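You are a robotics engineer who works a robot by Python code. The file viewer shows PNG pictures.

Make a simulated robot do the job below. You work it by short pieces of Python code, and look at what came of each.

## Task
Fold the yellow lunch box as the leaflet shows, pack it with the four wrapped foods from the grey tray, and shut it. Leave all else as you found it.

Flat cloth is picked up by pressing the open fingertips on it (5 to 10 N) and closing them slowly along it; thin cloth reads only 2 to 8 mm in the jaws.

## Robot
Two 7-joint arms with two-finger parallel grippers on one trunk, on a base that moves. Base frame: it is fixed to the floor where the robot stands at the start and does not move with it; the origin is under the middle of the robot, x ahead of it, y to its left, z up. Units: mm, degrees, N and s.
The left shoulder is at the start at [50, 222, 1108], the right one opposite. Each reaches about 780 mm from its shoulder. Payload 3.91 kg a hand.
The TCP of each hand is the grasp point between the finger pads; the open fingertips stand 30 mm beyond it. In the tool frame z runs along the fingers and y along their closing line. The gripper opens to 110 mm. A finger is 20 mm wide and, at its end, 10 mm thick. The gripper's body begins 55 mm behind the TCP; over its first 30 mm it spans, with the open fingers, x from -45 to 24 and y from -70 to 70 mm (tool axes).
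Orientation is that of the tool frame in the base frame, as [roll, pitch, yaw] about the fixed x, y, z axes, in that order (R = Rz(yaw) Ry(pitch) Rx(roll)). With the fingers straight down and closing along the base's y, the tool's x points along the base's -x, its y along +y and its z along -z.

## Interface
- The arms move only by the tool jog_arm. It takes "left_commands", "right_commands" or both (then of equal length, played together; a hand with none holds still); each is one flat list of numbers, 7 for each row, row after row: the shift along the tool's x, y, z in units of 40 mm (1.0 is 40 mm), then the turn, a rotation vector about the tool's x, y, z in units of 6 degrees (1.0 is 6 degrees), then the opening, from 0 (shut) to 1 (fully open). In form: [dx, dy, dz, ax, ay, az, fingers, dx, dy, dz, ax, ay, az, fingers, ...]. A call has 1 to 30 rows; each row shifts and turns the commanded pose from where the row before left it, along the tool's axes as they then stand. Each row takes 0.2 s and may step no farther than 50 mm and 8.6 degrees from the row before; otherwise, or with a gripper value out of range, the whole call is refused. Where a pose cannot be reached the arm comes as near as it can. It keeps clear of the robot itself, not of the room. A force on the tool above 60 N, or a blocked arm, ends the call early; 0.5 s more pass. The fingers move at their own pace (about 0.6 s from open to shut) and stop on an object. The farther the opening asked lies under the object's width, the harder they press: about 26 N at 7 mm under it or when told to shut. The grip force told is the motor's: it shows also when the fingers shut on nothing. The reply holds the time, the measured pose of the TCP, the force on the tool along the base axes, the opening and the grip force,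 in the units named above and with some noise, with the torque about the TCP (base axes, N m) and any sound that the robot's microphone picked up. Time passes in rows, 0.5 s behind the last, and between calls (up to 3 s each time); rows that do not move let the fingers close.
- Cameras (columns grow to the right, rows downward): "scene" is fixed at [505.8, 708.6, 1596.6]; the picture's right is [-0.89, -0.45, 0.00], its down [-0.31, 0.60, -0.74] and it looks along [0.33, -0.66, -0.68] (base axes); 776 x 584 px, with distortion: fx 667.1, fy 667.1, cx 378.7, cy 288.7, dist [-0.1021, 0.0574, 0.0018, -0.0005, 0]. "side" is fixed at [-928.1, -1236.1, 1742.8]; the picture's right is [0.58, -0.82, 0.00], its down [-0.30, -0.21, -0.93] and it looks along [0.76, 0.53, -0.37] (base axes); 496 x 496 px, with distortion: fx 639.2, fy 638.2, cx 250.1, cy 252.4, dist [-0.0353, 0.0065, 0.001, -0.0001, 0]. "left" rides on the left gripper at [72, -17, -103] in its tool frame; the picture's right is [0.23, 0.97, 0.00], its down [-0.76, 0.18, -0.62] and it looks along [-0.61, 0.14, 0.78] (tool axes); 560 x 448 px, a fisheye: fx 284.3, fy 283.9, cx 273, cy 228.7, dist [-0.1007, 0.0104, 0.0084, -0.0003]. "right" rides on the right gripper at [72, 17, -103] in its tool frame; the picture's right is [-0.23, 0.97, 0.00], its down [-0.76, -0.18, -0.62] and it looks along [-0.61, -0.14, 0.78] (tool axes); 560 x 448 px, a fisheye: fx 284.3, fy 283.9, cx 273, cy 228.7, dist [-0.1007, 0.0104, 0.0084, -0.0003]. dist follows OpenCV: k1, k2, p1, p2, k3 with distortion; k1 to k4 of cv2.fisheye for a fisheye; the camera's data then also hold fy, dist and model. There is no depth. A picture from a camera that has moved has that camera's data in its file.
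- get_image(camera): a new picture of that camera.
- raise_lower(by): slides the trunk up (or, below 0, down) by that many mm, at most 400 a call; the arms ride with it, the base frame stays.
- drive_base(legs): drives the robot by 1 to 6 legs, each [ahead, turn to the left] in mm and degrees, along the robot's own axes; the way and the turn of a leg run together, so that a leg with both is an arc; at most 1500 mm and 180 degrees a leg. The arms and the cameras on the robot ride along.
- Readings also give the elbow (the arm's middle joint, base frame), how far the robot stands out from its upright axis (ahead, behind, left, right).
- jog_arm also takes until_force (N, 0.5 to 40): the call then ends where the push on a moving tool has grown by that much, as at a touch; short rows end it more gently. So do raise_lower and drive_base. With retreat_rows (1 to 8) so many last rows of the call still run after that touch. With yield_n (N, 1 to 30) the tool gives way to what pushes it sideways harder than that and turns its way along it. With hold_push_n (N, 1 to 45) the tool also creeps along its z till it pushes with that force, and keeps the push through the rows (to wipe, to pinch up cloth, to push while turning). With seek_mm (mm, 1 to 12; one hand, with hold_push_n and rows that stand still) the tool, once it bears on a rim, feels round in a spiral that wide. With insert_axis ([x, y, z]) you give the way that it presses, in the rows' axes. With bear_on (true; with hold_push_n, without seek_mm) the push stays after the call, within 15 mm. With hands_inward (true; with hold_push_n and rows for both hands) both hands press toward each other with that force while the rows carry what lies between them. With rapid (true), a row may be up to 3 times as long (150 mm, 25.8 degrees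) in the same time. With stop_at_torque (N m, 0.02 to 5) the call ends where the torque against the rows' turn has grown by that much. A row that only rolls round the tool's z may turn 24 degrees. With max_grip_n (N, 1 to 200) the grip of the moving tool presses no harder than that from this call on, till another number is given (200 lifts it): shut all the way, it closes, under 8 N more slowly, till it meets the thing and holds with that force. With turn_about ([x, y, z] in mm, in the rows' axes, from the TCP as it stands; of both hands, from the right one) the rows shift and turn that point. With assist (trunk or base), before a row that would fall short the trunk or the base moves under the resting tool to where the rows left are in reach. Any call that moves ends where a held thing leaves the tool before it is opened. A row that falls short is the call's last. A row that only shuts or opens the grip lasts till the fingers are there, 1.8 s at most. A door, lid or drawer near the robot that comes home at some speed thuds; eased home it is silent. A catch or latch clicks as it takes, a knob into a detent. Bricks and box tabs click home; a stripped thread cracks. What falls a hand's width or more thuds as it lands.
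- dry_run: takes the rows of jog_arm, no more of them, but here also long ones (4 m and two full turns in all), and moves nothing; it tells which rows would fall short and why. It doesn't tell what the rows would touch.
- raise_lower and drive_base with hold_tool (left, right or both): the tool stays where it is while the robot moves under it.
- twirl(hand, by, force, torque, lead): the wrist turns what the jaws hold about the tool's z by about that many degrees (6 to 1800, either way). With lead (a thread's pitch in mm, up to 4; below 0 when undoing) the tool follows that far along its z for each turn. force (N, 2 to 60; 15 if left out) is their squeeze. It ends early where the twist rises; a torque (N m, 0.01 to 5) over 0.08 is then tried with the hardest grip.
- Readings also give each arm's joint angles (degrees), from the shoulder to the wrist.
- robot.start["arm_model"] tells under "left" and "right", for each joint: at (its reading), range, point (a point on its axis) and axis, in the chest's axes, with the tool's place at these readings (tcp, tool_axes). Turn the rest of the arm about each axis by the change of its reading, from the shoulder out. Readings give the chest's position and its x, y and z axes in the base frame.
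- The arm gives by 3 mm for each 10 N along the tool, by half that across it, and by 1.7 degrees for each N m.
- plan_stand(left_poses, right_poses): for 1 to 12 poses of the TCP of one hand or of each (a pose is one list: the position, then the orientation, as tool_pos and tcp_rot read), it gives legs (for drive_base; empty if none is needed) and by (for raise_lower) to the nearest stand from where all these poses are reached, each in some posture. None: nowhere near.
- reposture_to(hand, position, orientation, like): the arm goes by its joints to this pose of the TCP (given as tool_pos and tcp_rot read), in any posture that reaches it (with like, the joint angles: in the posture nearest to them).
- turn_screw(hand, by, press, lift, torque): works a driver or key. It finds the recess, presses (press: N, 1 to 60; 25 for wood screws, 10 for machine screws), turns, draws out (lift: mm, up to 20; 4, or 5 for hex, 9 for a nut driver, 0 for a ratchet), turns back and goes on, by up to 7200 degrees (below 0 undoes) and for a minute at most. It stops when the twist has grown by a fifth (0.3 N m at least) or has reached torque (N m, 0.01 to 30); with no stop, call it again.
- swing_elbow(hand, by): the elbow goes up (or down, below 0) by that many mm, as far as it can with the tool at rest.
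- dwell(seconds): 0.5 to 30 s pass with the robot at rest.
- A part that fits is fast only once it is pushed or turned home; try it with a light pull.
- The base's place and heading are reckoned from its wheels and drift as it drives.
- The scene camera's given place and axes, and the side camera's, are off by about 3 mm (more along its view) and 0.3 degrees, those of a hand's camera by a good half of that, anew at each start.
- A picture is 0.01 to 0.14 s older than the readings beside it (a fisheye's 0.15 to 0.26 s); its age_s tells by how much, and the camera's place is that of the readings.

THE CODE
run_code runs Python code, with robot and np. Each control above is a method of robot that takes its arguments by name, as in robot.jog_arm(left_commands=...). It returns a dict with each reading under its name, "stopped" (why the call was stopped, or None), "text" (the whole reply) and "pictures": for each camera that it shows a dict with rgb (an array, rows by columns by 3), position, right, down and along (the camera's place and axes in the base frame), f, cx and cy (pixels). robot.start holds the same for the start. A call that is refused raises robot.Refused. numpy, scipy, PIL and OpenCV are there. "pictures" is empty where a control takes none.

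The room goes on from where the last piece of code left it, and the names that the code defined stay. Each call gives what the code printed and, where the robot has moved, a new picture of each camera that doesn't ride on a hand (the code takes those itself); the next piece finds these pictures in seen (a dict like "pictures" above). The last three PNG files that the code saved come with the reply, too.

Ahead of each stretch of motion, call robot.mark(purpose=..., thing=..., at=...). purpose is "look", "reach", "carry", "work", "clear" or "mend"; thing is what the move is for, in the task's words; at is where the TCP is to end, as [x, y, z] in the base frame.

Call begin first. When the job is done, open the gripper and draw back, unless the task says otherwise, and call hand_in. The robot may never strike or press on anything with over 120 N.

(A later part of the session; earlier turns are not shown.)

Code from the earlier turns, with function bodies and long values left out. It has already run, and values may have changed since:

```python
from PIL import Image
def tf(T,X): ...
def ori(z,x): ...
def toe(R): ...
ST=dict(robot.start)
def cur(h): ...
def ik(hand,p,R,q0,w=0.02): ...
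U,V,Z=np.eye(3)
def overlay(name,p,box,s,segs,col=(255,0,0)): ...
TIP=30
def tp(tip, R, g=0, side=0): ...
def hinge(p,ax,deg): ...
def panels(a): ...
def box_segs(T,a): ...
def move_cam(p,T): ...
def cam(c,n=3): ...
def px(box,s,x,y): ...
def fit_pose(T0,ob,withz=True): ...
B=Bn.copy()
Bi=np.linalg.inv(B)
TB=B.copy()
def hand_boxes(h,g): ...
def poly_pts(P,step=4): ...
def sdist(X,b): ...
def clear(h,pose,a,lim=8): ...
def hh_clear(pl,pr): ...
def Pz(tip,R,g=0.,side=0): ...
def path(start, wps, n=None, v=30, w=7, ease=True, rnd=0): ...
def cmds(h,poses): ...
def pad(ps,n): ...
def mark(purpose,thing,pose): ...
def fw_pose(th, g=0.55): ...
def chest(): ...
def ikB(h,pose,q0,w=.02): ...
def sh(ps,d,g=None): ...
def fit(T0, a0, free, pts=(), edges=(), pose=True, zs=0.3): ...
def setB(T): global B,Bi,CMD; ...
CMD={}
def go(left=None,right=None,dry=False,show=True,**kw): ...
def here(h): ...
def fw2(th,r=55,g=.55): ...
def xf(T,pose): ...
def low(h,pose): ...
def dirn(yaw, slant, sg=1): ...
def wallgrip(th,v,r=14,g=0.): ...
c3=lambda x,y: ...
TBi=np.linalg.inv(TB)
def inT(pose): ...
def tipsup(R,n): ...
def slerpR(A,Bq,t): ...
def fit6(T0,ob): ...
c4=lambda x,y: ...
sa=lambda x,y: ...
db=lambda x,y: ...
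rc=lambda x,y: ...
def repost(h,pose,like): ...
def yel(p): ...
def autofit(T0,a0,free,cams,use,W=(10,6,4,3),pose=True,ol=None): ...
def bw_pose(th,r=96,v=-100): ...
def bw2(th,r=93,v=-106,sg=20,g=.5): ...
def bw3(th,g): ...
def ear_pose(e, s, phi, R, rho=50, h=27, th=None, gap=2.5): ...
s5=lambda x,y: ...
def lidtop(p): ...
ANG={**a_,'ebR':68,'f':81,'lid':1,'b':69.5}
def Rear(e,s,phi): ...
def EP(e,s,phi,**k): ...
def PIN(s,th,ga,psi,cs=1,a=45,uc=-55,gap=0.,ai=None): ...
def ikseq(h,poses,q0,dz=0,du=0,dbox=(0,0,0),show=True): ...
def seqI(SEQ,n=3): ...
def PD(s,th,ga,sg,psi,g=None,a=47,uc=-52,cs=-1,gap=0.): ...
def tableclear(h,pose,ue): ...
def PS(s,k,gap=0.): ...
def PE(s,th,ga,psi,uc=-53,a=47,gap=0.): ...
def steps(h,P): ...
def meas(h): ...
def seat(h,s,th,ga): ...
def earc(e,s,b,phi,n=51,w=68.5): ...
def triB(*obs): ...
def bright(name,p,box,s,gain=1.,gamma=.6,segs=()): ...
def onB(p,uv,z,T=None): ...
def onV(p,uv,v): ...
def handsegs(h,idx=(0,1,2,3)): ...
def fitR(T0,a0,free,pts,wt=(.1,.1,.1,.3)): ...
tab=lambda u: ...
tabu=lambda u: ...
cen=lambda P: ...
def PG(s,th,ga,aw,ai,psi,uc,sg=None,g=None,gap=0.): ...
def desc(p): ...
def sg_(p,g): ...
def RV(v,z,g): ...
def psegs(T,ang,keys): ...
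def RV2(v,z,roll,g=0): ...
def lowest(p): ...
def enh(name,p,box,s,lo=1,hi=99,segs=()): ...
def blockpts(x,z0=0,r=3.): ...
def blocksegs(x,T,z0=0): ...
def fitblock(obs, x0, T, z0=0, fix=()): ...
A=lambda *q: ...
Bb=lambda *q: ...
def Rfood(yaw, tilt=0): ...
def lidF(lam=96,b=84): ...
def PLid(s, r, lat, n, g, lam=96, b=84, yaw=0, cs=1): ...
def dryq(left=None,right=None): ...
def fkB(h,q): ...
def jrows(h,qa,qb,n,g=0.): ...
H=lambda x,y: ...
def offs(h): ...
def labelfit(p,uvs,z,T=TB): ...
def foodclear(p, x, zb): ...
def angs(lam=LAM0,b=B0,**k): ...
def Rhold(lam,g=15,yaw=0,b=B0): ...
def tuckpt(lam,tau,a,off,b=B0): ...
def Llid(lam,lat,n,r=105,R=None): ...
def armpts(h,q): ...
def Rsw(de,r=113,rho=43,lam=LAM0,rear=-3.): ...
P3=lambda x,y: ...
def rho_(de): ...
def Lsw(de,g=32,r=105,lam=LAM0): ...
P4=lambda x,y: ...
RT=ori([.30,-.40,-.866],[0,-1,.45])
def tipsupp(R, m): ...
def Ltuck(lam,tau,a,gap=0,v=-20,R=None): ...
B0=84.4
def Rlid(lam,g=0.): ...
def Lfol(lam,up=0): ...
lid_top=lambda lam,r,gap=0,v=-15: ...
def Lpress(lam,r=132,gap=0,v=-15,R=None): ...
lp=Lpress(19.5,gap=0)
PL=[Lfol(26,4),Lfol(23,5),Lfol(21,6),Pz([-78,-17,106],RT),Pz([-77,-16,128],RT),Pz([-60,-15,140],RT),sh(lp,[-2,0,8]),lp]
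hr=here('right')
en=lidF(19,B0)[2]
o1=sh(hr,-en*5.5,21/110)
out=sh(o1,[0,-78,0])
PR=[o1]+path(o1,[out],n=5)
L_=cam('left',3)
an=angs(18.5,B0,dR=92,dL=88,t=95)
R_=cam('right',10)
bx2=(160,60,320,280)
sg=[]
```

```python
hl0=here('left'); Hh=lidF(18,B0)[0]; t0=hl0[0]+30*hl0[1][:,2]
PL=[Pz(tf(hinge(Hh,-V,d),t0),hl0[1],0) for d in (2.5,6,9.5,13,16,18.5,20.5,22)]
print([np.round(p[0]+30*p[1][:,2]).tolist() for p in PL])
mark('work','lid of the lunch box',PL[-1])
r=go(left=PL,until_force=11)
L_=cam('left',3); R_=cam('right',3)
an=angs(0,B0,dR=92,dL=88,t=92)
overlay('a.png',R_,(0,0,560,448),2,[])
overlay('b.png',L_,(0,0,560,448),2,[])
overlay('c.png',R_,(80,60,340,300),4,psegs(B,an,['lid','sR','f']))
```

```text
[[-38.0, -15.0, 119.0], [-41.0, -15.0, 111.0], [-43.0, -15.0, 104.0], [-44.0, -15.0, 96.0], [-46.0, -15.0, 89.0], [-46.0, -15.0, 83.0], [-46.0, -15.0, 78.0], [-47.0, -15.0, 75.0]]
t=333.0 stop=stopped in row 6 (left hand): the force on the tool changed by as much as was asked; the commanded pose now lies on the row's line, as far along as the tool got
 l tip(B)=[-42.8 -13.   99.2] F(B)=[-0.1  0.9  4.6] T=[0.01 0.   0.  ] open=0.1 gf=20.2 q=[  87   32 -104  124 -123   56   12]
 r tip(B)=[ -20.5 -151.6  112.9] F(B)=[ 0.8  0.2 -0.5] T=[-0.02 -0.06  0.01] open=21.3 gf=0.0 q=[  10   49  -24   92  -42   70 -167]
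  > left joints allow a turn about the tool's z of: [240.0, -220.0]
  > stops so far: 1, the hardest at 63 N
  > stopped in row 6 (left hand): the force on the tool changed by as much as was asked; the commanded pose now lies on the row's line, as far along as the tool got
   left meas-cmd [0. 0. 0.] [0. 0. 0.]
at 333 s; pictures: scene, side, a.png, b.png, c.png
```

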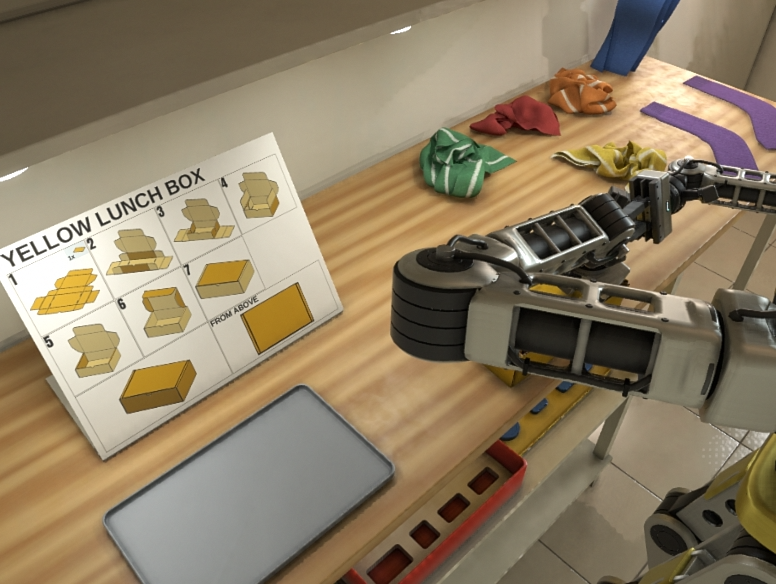

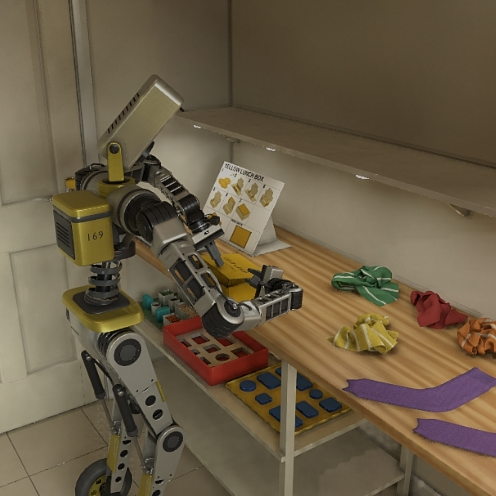

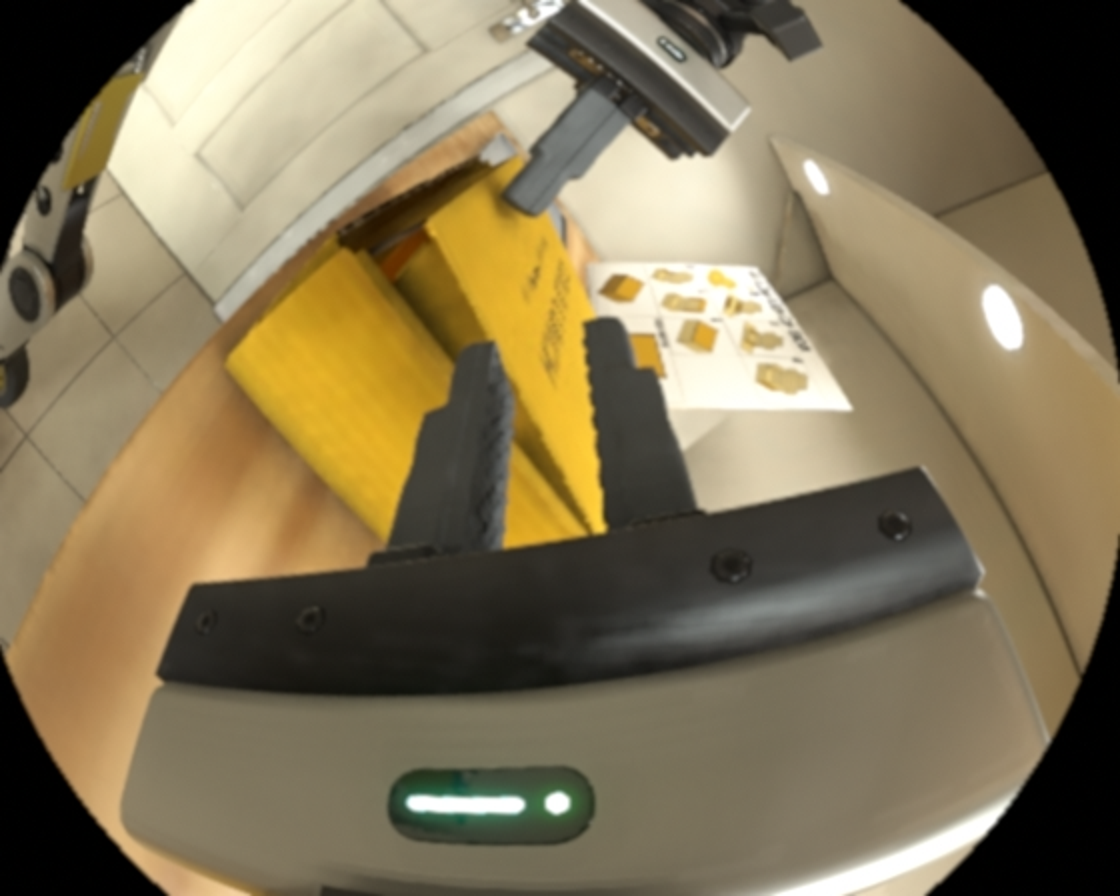

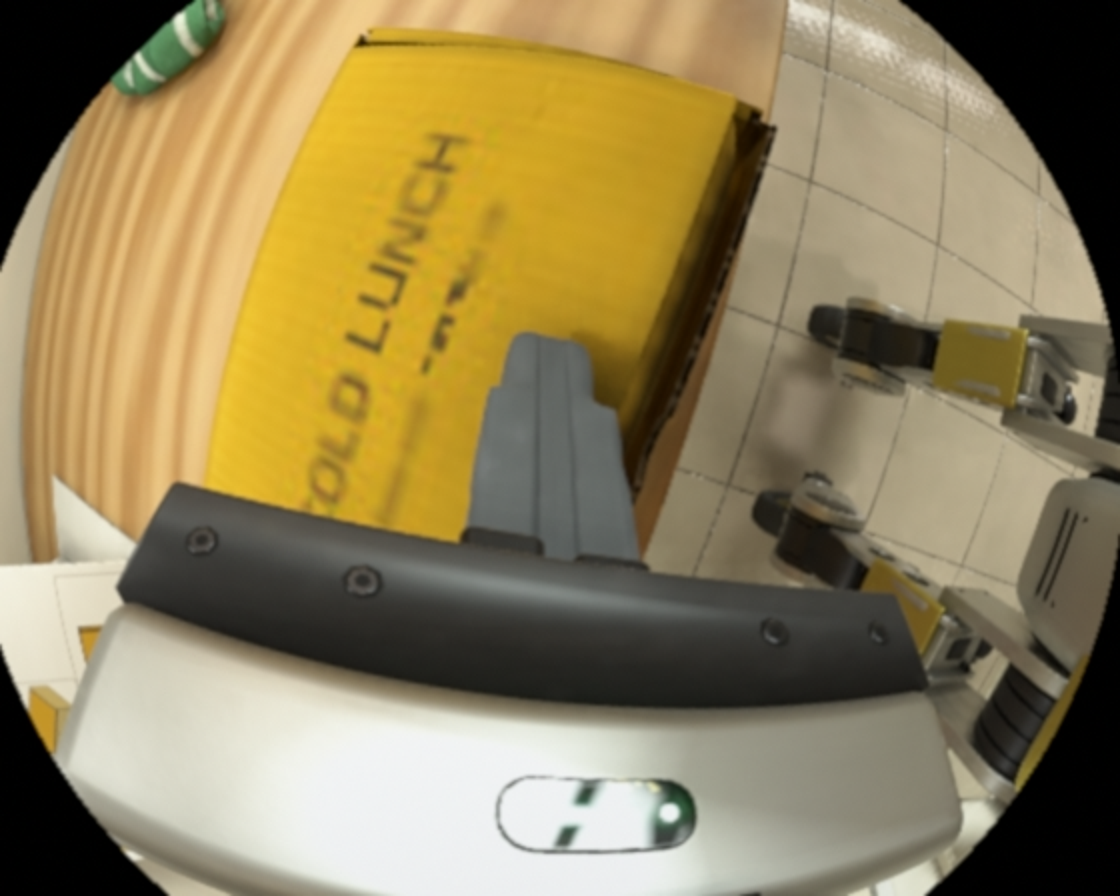

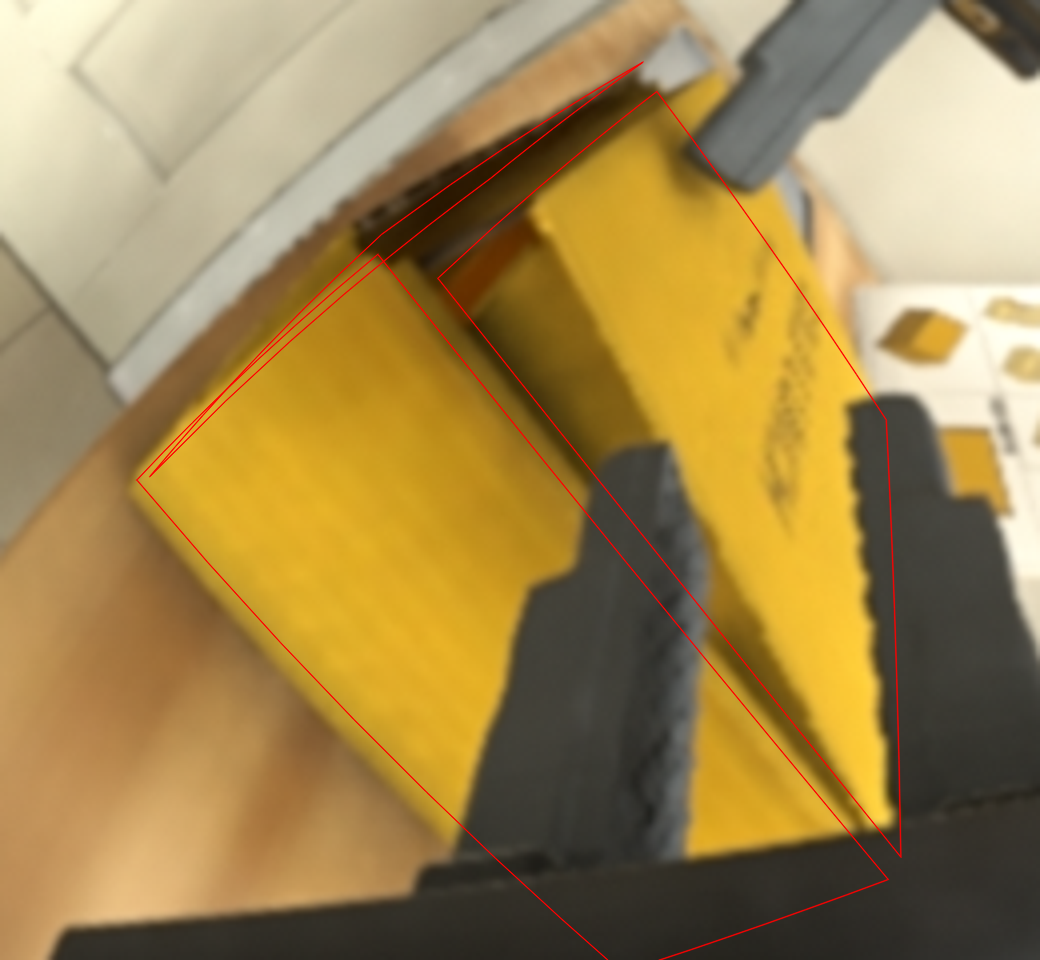

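```python
R_=cam('right',8); L_=cam('left',4)
P5=lambda x,y:px((80,60),4,x,y)
T,a=fit(B,angs(7.5,B0,dR=100,dL=88,t=90),['b','lid','t','f'],pts=[(R_,'lid',3,P5(535,205)),(R_,'lid',2,P5(720,72)),(R_,'sR',3,P5(374,255)),(R_,'sR',0,P5(133,483)),(R_,'f',3,P5(358,222)),(L_,'f',3,H(770,126)),(L_,'lid',3,H(735,97)),(L_,'lid',0,H(358,47)),(L_,'sR',2,H(372,32)),(L_,'sR',3,H(759,112))],
 edges=[(L_,'f',2,3,[H(735,250),H(690,375)]),(L_,'lid',2,3,[H(690,220),H(645,320)]),(R_,'t',7,0,[P5(440,266),P5(490,232)])])
print('table',tf(TBi,T[:3,3]),toe(TB[:3,:3].T@T[:3,:3]),'lam',180-a['b']-a['lid'])
Pn=panels(a); print('tuck edge',np.round(Pn['t'][4],1),'crease',np.round(Pn['t'][0],1),'front top',np.round(Pn['f'][2],1),'dust edge',np.round(Pn['dR'][4:6],1).tolist())
bright('a.png',R_,(150,70,270,190),8,gain=1.6,gamma=.6)
bright('b.png',R_,(150,70,270,190),8,gain=1.6,gamma=.6,segs=psegs(T,a,['lid','t','dR','f','sR']))
bright('c.png',L_,(300,30,410,270),4,gain=1.6,gamma=.6)
```

```text
dpose [ 3.94 -4.19 -1.7  -0.25] {'b': 86.2, 'lid': 85.5, 't': 94.6, 'f': 83.5} rms 0.96
table [ -8.4  113.23  -0.25] [ 0.    0.   -5.25] lam 8.35548903981747
tuck edge [-75.   88.   26.6] crease [ -70.5 -107.    95.4] front top [-86.8 120.   73. ] dust edge [[6.5, -101.5, 20.9], [-50.9, -101.5, 29.3]]
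at 333 s; pictures: a.png, b.png, c.png
```

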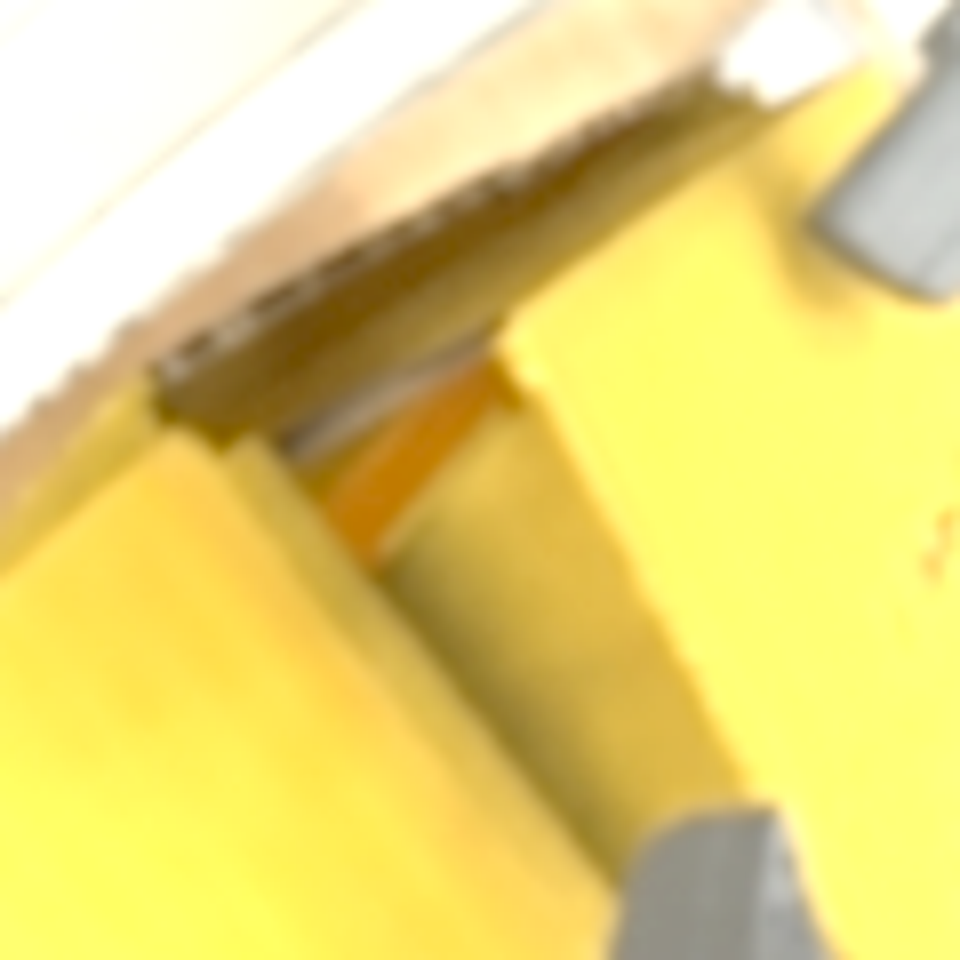

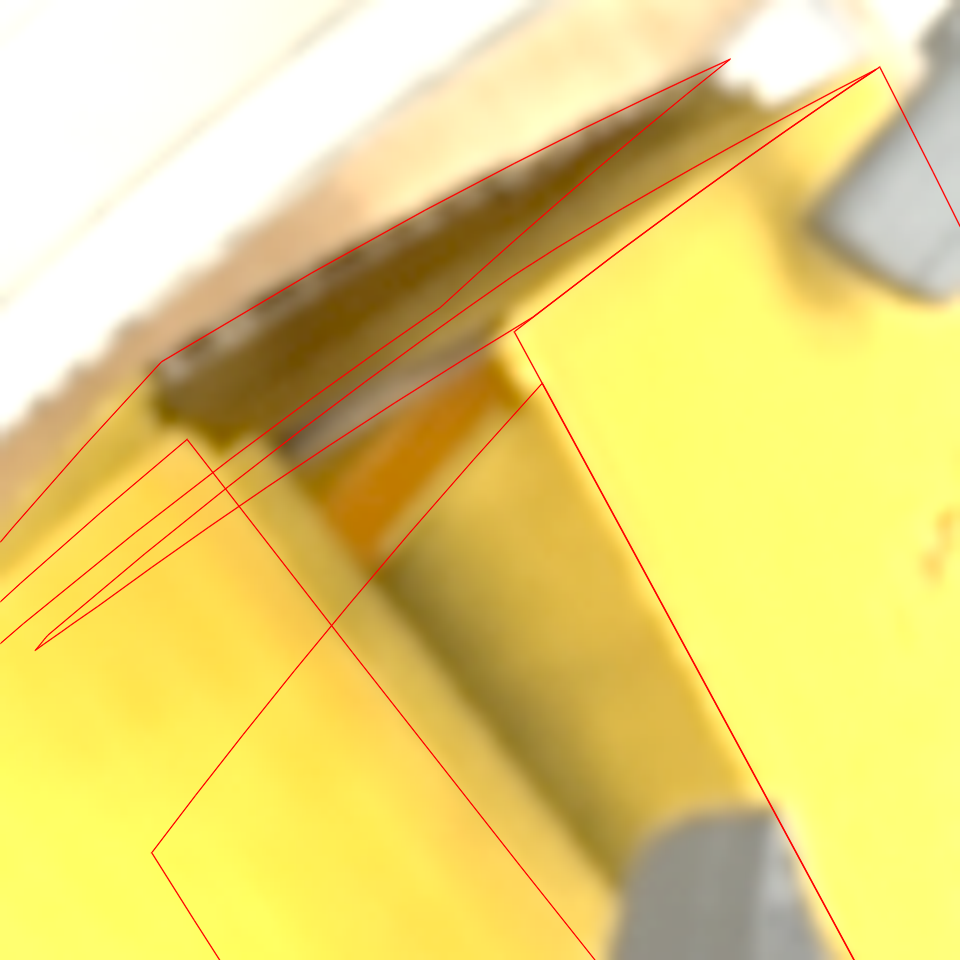

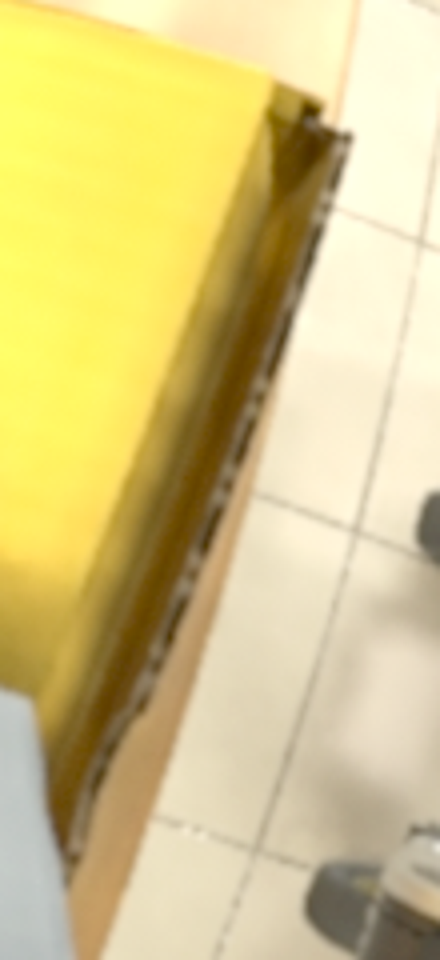

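```python
import inspect, time
S=cam('scene',4); L=cam('left',4); Rr=cam('right',4); D=cam('side',3)
Image.fromarray(S['rgb']).resize((1164,876),Image.BICUBIC).save('s.png')
Image.fromarray(L['rgb']).resize((1120,896),Image.BICUBIC).save('l.png')
Image.fromarray(Rr['rgb']).resize((1120,896),Image.BICUBIC).save('r.png')
```

```text
at 333 s; pictures: s.png, l.png, r.png
```

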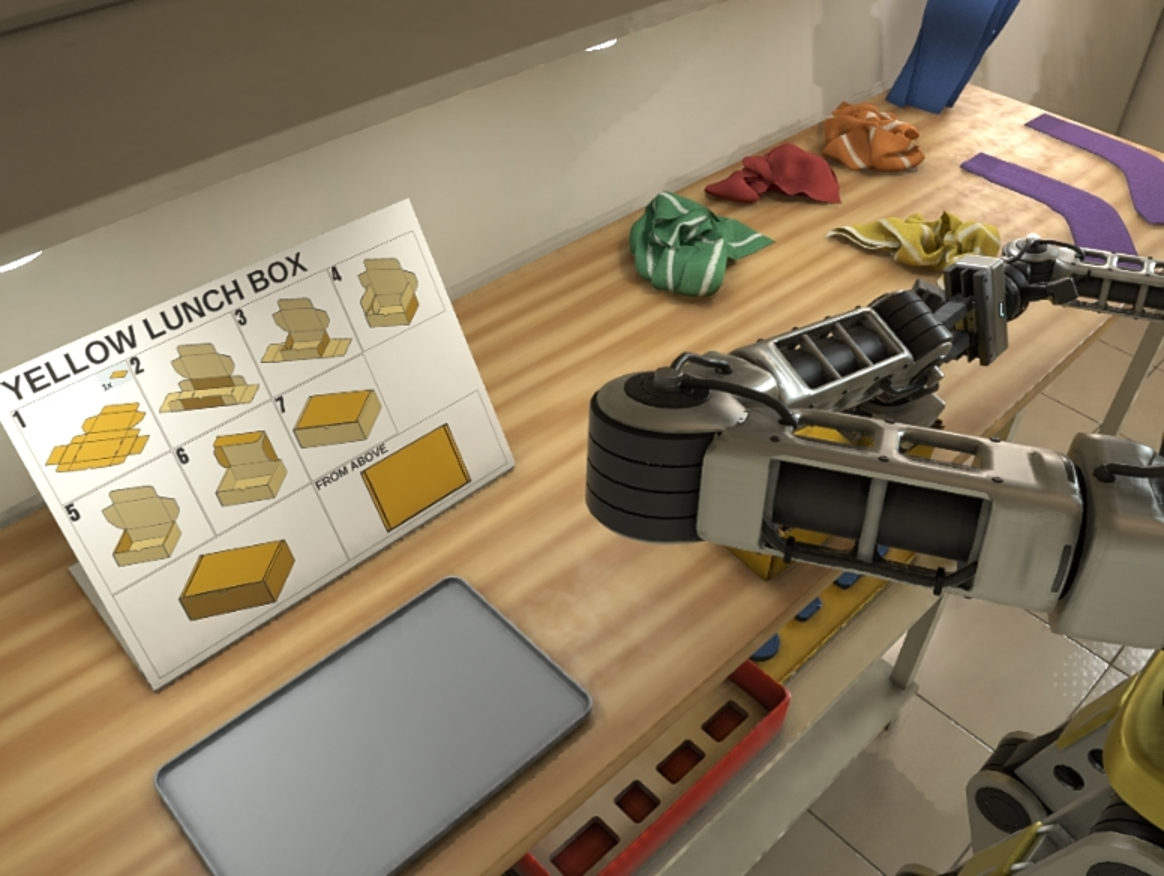

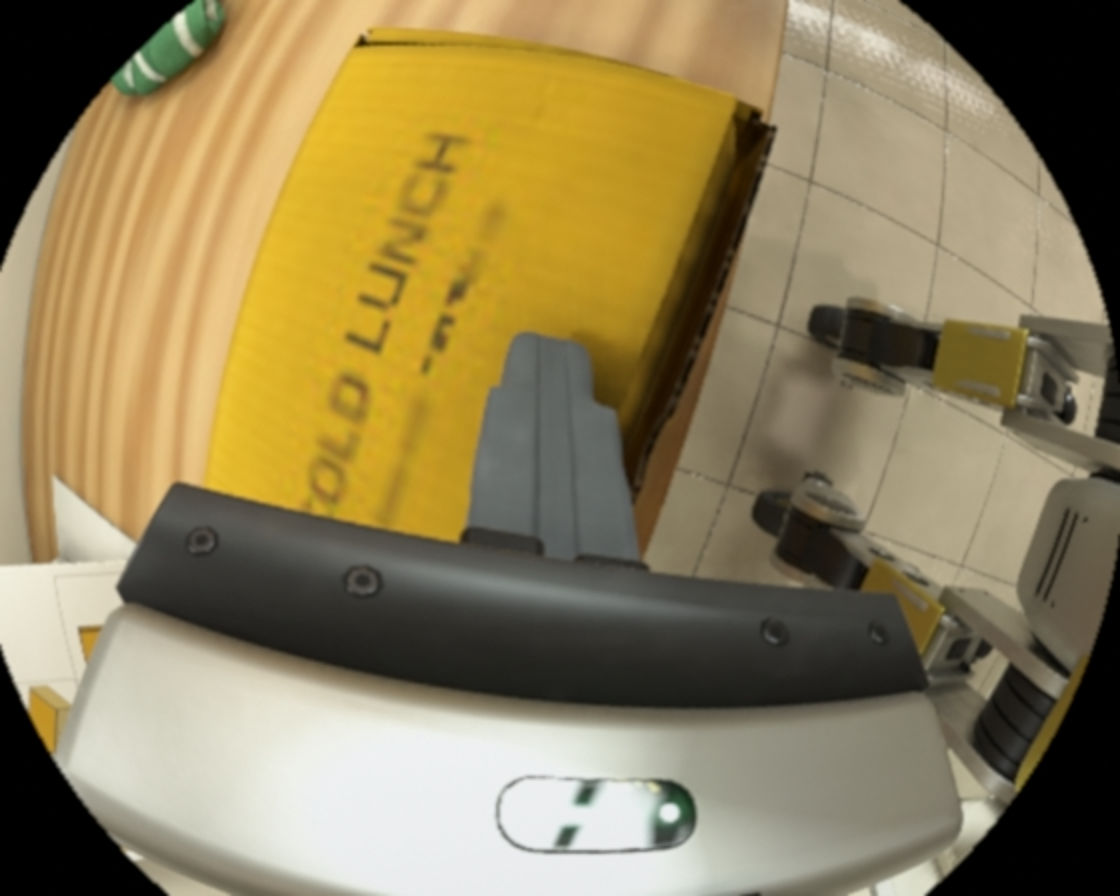

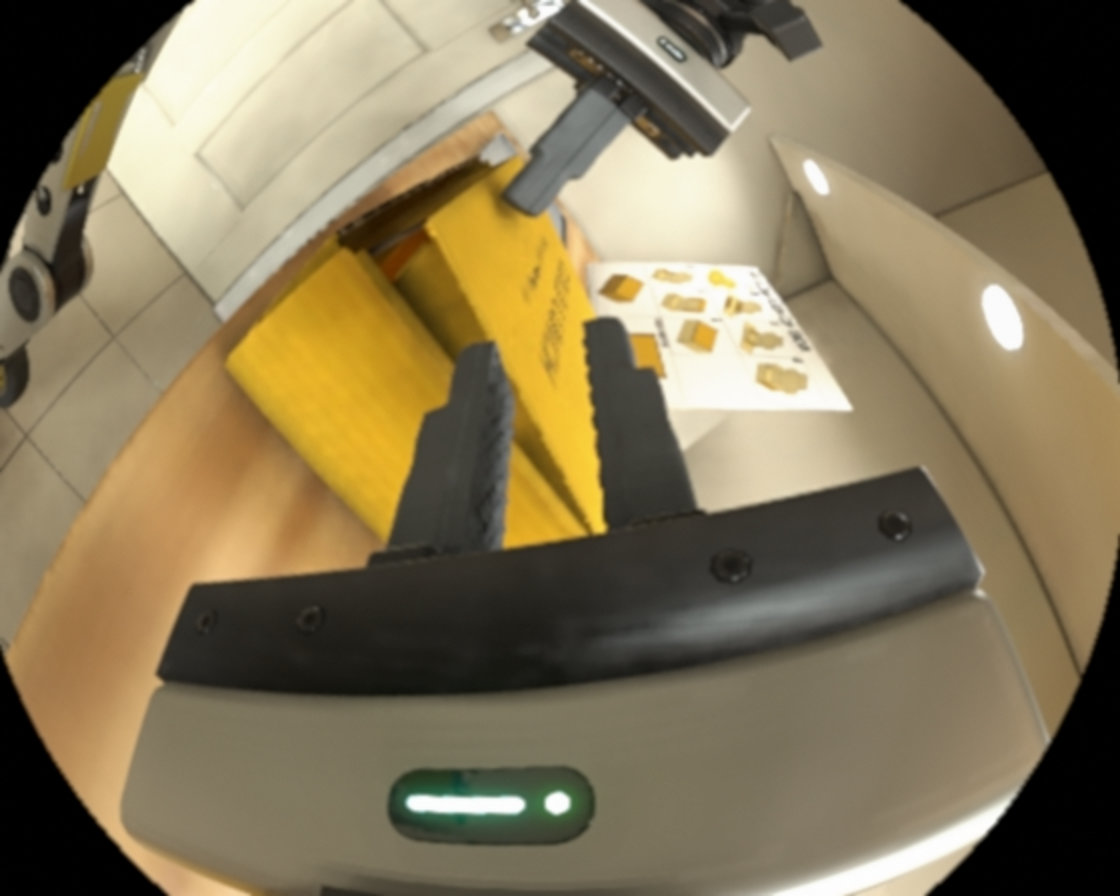

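```python
S8=cam('scene',6); L8=cam('left',8); R8=cam('right',8)
print(T[:3,3], tf(np.linalg.inv(TB),T[:3,3]))
box=(150,60,320,280)
bright('r.png',R8,box,5,1.2,.55)
a=angs(8.35,86,dR=105,dL=95,t=94); a['f']=83.5
bright('r2.png',R8,box,5,1.2,.55,segs=psegs(T,a,['dR','lid','t','spR','f']))
bright('l.png',L8,(160,0,420,300),4,1.3,.5)
```

```text
[625.91 -68.49 842.21] [ -8.4  113.23  -0.25]
at 333 s; pictures: r.png, r2.png, l.png
```

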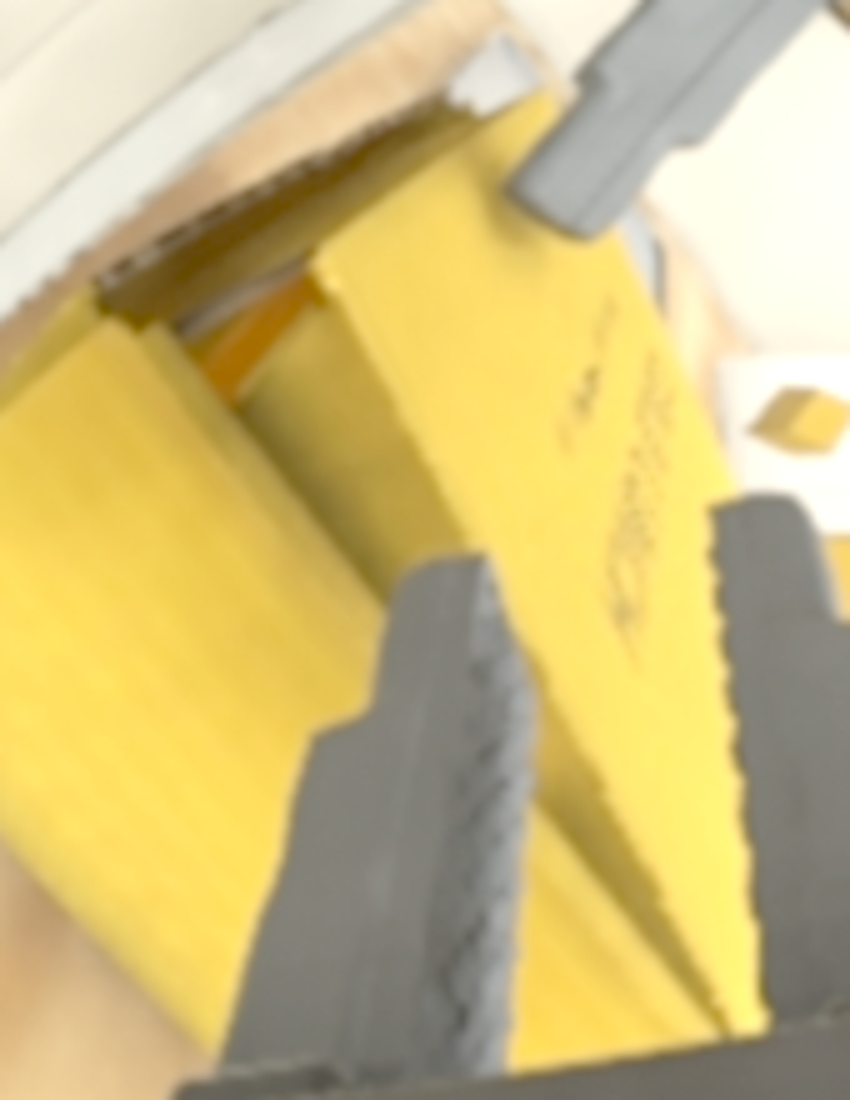

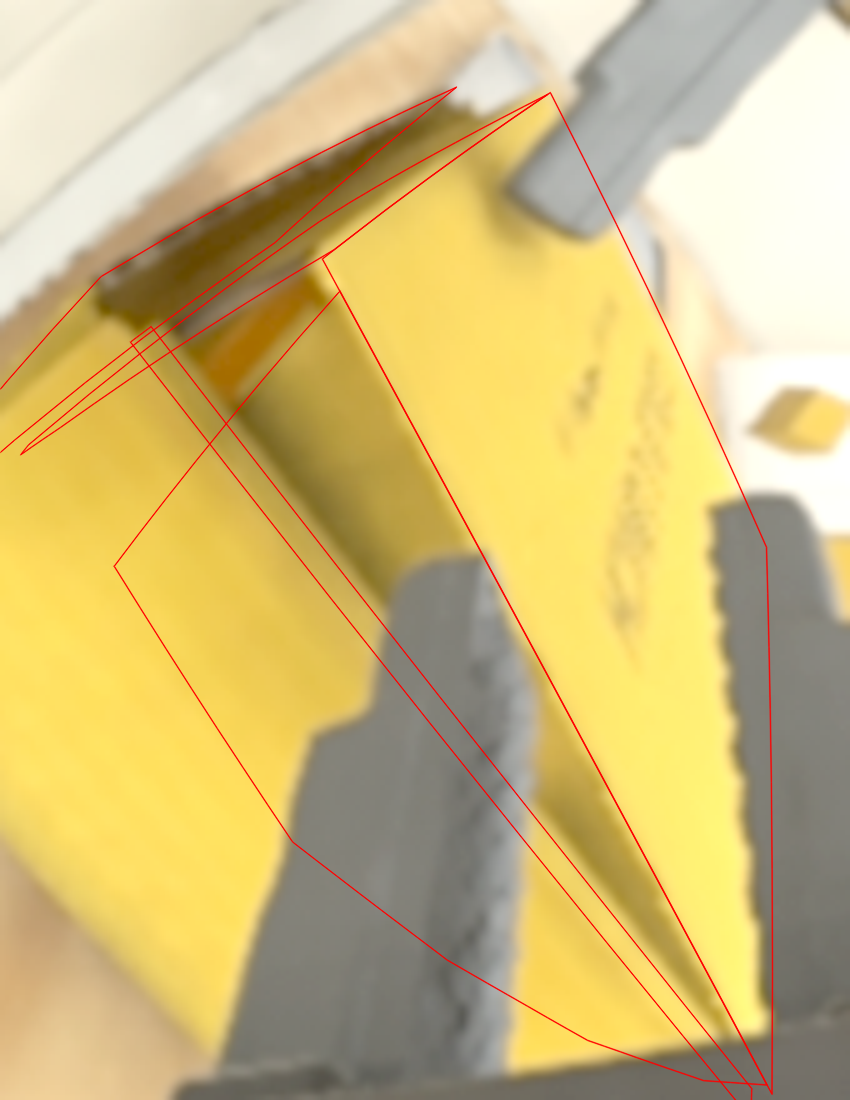

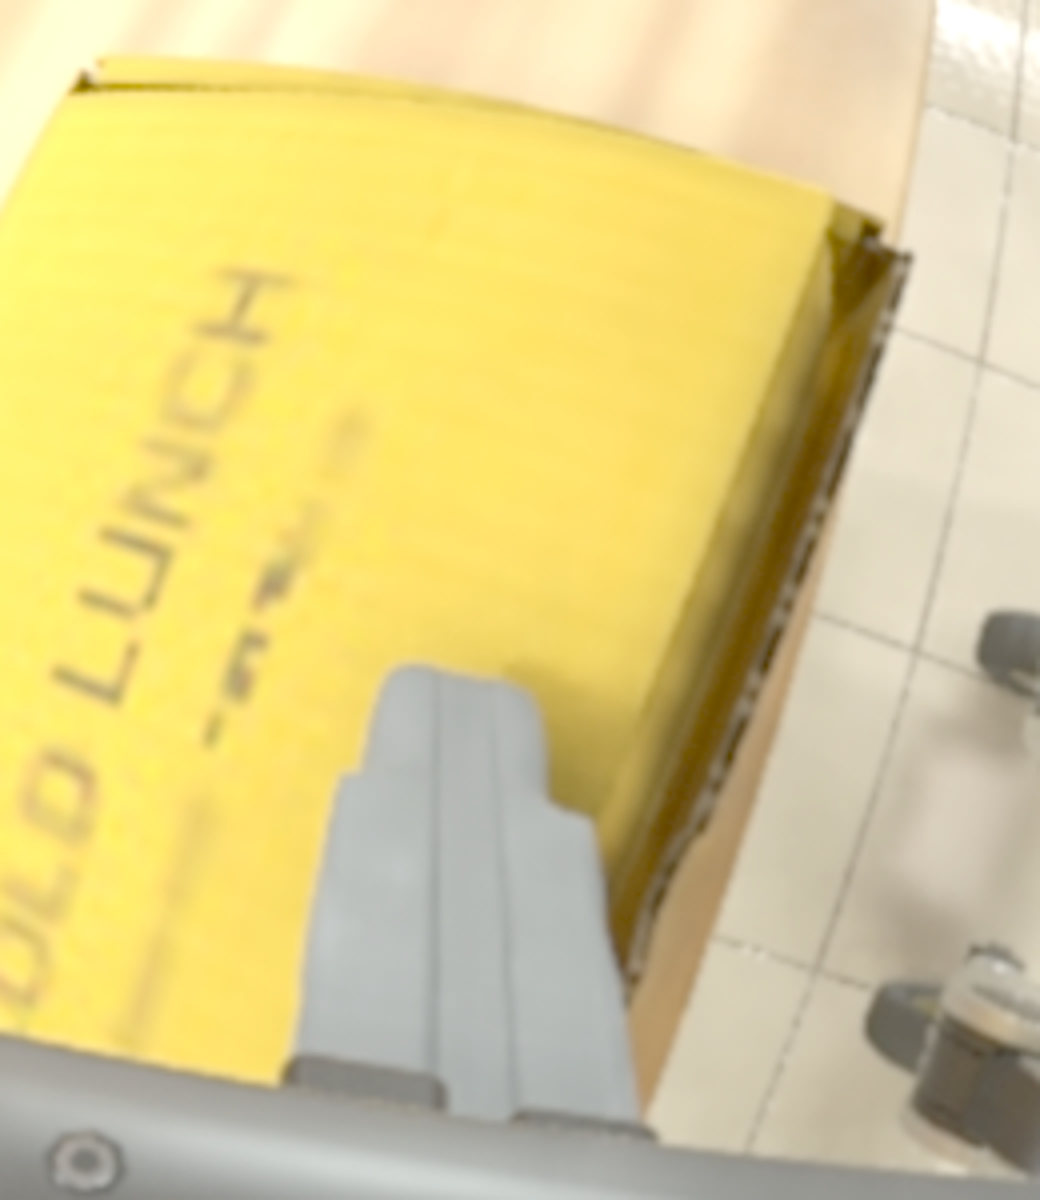

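```python
setB(T); B0=86.; ANG['f']=83.5; ANG['b']=86
CMD['right']=cur('right')
print(desc(here('left')),desc(here('right')), TIP)
print([k for k in ST if 'joint' in k or 'elbow' in k])
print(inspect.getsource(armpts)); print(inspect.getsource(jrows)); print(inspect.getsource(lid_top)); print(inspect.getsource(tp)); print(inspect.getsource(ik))
qR=np.array(ST['right_joint_angles'] if 'right_joint_angles' in ST else ST[[k for k in ST if 'right' in k and 'joint' in k][0]])
qL=np.array(ST[[k for k in ST if 'left' in k and 'joint' in k][0]])
print(qL,qR)
for h in ('left','right'): print([j['range'] for j in robot.start['arm_model'][h]['joints']] if 'joints' in robot.start['arm_model'][h] else robot.start['arm_model'][h].keys())
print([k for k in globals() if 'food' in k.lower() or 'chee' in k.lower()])
```

```text
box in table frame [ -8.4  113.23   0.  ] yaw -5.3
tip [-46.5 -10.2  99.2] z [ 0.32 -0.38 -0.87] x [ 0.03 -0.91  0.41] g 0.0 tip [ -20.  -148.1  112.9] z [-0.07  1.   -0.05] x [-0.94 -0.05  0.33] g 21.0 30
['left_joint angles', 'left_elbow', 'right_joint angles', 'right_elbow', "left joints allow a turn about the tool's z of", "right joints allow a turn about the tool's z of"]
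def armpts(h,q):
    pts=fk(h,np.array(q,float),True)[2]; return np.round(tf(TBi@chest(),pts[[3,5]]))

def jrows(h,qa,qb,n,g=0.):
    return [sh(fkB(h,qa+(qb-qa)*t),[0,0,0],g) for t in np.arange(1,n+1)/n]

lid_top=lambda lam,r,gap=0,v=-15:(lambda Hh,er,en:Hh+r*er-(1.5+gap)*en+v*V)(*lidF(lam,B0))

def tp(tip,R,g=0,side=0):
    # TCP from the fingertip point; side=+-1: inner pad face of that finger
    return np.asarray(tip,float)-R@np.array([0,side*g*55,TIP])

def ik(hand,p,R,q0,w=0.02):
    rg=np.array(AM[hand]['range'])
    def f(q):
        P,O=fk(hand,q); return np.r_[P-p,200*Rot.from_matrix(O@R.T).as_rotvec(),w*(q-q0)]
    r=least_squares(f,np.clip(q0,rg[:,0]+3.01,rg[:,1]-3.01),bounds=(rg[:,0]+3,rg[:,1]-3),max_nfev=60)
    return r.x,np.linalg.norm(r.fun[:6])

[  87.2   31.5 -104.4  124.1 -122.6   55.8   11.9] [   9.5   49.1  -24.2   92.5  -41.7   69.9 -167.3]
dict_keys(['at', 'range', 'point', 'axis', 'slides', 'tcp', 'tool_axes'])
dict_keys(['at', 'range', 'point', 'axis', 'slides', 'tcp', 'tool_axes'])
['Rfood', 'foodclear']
at 333 s; pictures: none, as the robot has not moved
```

```python
aN=angs(8.35,B0,dR=105,dL=92,t=94)
for yaw in (0,-8,-14,-25):
  for sl in (0,8,15):
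    Rf=ori(dirn(yaw,sl,1),Z); p=Pz([97,-42,58],Rf,0)
    out=ikseq('right',path(here('right'),[sh(p,[15,-110,15]),p]),qR,show=False); q,e=out[-1]
    print(yaw,sl,np.round(q).astype(int),'%.1f'%max(o[1] for o in out),armpts('right',q).tolist(),clear('right',p,aN,6))
print('left tuck poses')
for v in (-30,-50):
    P=[Ltuck(8.35,94,14,0,v),Ltuck(28,95,14,0,v),Ltuck(48,95,14,0,v),Ltuck(27,115,42,0,v)]
    for p in P: print(desc(p))
    ikseq('left',P,qL)
    print(clear('left',P[0],aN,6))
```

```text
0 0 [  36   25  -45   54  -39   69 -108] 0.0 [[-199.0, -223.0, 157.0], [64.0, -157.0, 58.0]] ['tip-/b 4', 'fin-/b -1', 'tip-/lid 6', 'fin-/lid 4', 'fin-/ebR -1', 'fin-/sR 2', 'fin-/iR 5', 'fin-/dR 2']
0 8 [  38   30  -49   62  -45   62 -101] 0.0 [[-199.0, -242.0, 167.0], [64.0, -154.0, 89.0]] ['tip-/b 4', 'fin-/b -2', 'tip-/lid 4', 'fin-/lid -2', 'fin-/ebR -1', 'fin-/sR 2', 'body/sR 5', 'fin-/spR 5', 'body/spR 5', 'fin-/iR 5', 'fin-/dR 1']
0 15 [ 40  32 -51  67 -51  58 -93] 0.0 [[-196.0, -254.0, 179.0], [65.0, -149.0, 115.0]] ['tip-/b 3', 'fin-/b -2', 'tip-/lid 3', 'fin-/lid -2', 'fin-/ebR -1', 'fin-/sR 2', 'body/sR 6', 'fin-/spR 5', 'body/spR 6', 'fin-/iR 5', 'fin-/dR 1']
-8 0 [  43   20  -47   39  -42   82 -111] 0.0 [[-168.0, -194.0, 172.0], [95.0, -157.0, 58.0]] ['tip-/b 4', 'fin-/b 3', 'tip-/lid 6', 'fin-/lid 4']
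-8 8 [  44   24  -49   49  -46   75 -104] 0.0 [[-173.0, -217.0, 178.0], [95.0, -155.0, 89.0]] ['tip-/b 4', 'fin-/b 2', 'tip-/lid 6', 'fin-/lid 2']
-8 15 [ 45  27 -52  56 -52  71 -97] 0.0 [[-173.0, -231.0, 186.0], [95.0, -150.0, 115.0]] ['tip-/b 4', 'fin-/b 2', 'tip-/lid 5', 'fin-/lid 2']
-14 0 [  52   12  -49   17  -44   95 -117] 7.9 [[-134.0, -152.0, 199.0], [118.0, -155.0, 58.0]] ['tip-/b 4', 'fin-/b 6']
-14 8 [  49   19  -50   36  -48   85 -108] 0.0 [[-150.0, -190.0, 191.0], [117.0, -153.0, 89.0]] ['tip-/b 4', 'fin-/b 4', 'tip-/lid 6', 'fin-/lid 5']
-14 15 [  49   23  -52   46  -52   80 -101] 0.0 [[-154.0, -208.0, 195.0], [117.0, -147.0, 115.0]] ['tip-/b 4', 'fin-/b 4', 'tip-/lid 6', 'fin-/lid 4']
-25 0 [  59    8  -80    8  -20  102 -121] 31.0 [[-118.0, -129.0, 220.0], [131.0, -147.0, 75.0]] ['tip-/b 5']
-25 8 [  60    7  -59    8  -47  101 -119] 20.2 [[-112.0, -128.0, 231.0], [143.0, -144.0, 97.0]] ['tip-/b 4']
-25 15 [  62    7  -57    8  -55  100 -118] 10.0 [[-107.0, -125.0, 241.0], [153.0, -138.0, 116.0]] ['tip-/b 4']
left tuck poses
tip [-81.8 -30.   76.6] z [ 0.3  -0.4  -0.87] x [-0.   -0.91  0.42] g 0.0
tip [-69.6 -30.  130.9] z [ 0.3  -0.4  -0.87] x [-0.   -0.91  0.42] g 0.0
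tip [-39.1 -30.  178.5] z [ 0.3  -0.4  -0.87] x [-0.   -0.91  0.42] g 0.0
tip [-66.8 -30.   96.3] z [ 0.3  -0.4  -0.87] x [-0.   -0.91  0.42] g 0.0
   [  83   29 -106  127 -131   58   18] 0
   [  90   30 -100  128 -119   60   14] 0
   [  95   30  -95  123 -106   61    6] 0
   [  84   29 -102  126 -125   59   13] 0
['tip+/f -1', 'tip-/f 5', 'tip-/lid 6', 'fin-/lid 5', 'tip-/t 1', 'fin-/t 5']
tip [-81.8 -50.   76.6] z [ 0.3  -0.4  -0.87] x [-0.   -0.91  0.42] g 0.0
tip [-69.6 -50.  130.9] z [ 0.3  -0.4  -0.87] x [-0.   -0.91  0.42] g 0.0
tip [-39.1 -50.  178.5] z [ 0.3  -0.4  -0.87] x [-0.   -0.91  0.42] g 0.0
tip [-66.8 -50.   96.3] z [ 0.3  -0.4  -0.87] x [-0.   -0.91  0.42] g 0.0
   [  82   24 -105  125 -131   59   20] 0
   [  89   25 -100  126 -119   61   16] 0
   [  94   26  -94  121 -107   63    8] 0
   [  83   25 -101  124 -125   60   15] 0
['tip+/f -1', 'tip-/f 5', 'tip-/lid 6', 'fin-/lid 5', 'tip-/t 1', 'fin-/t 5']
at 333 s; pictures: none, as the robot has not moved
```

```python
RF=ori(dirn(-9,8,1),Z); FEN=Pz([97,-42,57],RF,0)
r0=here('right')
w1=Pz([60,-160,88],slerpR(r0[1],RF,.6),0); w2=Pz([108,-135,66],slerpR(r0[1],RF,.92),0); w3=Pz([105,-60,58],RF,0)
PR=path(r0,[w1,w2,w3,FEN],v=32,w=8,rnd=.6)
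l0=here('left'); print(desc(l0),desc(Lpress(8.35,132,0,-10)))
PLf=path(l0,[sh(l0,[2,0,16])],n=len(PR)-3)
for p in PR: print(desc(p),clear('right',p,aN,8),hh_clear(PLf[-1],p))
print(steps('right',PR)); print(dryq(PLf,PR))
```

```text
tip [-46.5 -10.2  99.2] z [ 0.32 -0.38 -0.87] x [ 0.03 -0.91  0.41] g 0.0 tip [-45.8 -10.   98.7] z [ 0.3  -0.4  -0.87] x [-0.   -0.91  0.42] g 0.0
tip [ -12.  -149.2  110.4] z [-0.07  1.   -0.06] x [-0.92 -0.04  0.4 ] g 18.9 [] (132, 'tip+', 'tip+')
tip [   2.5 -151.4  105.8] z [-0.08  0.99 -0.07] x [-0.86 -0.03  0.52] g 15.1 [] (137, 'tip-', 'tip+')
tip [  16.9 -153.5  101.3] z [-0.08  0.99 -0.09] x [-0.78 -0.01  0.62] g 11.4 [] (144, 'tip-', 'tip+')
tip [  31.3 -155.7   96.9] z [-0.09  0.99 -0.1 ] x [-0.69  0.01  0.72] g 7.6 [] (151, 'tip-', 'tip+')
tip [  45.6 -157.8   92.4] z [-0.1   0.99 -0.11] x [-0.59  0.03  0.8 ] g 3.8 [] (158, 'tip-', 'tip-')
tip [  60.3 -158.1   87.5] z [-0.11  0.99 -0.12] x [-0.48  0.05  0.87] g 0.0 [] (166, 'tip-', 'tip-')
tip [  76.1 -151.6   80.6] z [-0.12  0.98 -0.13] x [-0.37  0.07  0.93] g 0.0 [] (170, 'tip-', 'tip-')
tip [  92.3 -143.2   73.1] z [-0.13  0.98 -0.13] x [-0.24  0.1   0.97] g 0.0 [] (176, 'tip-', 'tip-')
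tip [ 105.  -130.4   66.6] z [-0.15  0.98 -0.14] x [-0.12  0.12  0.99] g 0.0 [] (178, 'tip-', 'tip-')
tip [ 106.8 -103.8   62.7] z [-0.15  0.98 -0.14] x [-0.08  0.13  0.99] g 0.0 [] (165, 'tip-', 'tip-')
tip [105.3 -73.7  59.5] z [-0.15  0.98 -0.14] x [-0.04  0.13  0.99] g 0.0 [] (151, 'tip-', 'tip-')
tip [101.2 -51.7  57.6] z [-0.15  0.98 -0.14] x [-0.02  0.14  0.99] g 0.0 ['tip-/b 8', 'fin-/b 7', 'fin-/lid 7'] (141, 'tip-', 'tip-')
tip [ 97. -42.  57.] z [-0.15  0.98 -0.14] x [-0.02  0.14  0.99] g 0.0 ['tip-/b 4', 'fin-/b 2', 'tip-/lid 7', 'fin-/lid 3'] (136, 'tip-', 'tip-')
[(8, np.float64(4.2)), (15, np.float64(7.6)), (15, np.float64(7.6)), (15, np.float64(7.6)), (15, np.float64(7.6)), (16, np.float64(7.6)), (19, np.float64(7.6)), (20, np.float64(7.6)), (19, np.float64(7.4)), (27, np.float64(2.3)), (30, np.float64(2.3)), (22, np.float64(1.0)), (11, np.float64(0.0))]
every row is in reach
at 333 s; pictures: scene, side
```

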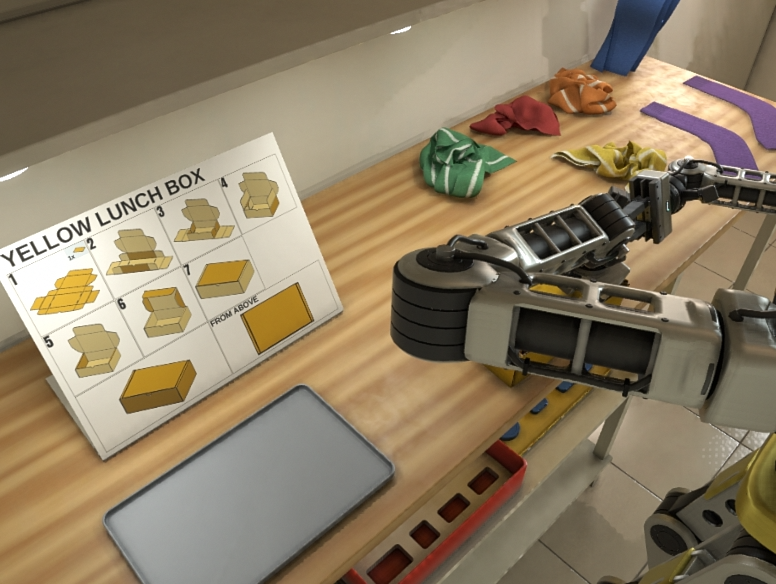

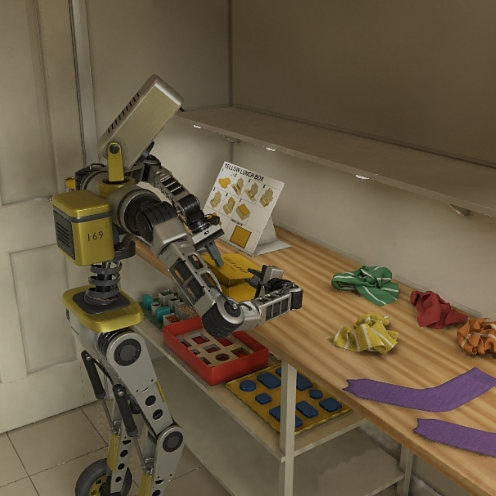

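```python
FEN=Pz([98,-42,57],RF,0)
PR=path(r0,[w1,w2,w3,FEN],v=32,w=8,rnd=.6)
mark('mend','yellow lunch box lid',PLf[-1])
r=go(left=PLf,right=PR)
S=cam('scene',4); L=cam('left',4); Rr=cam('right',4)
overlay('l.png',L,(0,0,560,448),2,psegs(B,aN,['lid','f','spR']))
overlay('r.png',Rr,(0,0,560,448),2,psegs(B,aN,['lid','b','spR']))
```

```text
t=336.2 stop=None
 l tip(B)=[-45.9 -11.2 113.8] F(B)=[0.1 0.  0.5] T=[ 0.02 -0.    0.01] open=0.1 gf=20.2 q=[  89   32 -103  124 -119   57   11]
 r tip(B)=[ 98.7 -41.2  54.3] F(B)=[ 0.8  0.  -0.1] T=[0.01 0.   0.01] open=0.0 gf=14.2 q=[  45   22  -49   45  -47   78 -105]
  > left joints allow a turn about the tool's z of: [240.0, -220.0]
  > right joints allow a turn about the tool's z of: [300.0, -70.0]
  > stops so far: 1, the hardest at 63 N
   left meas-cmd [-1.1 -1.  -1.3] [-0.   0.6  0. ]
   right meas-cmd [ 0.7  0.8 -2.7] [ 0.1 -0.2  0. ]
at 336 s; pictures: scene, side, l.png, r.png
```

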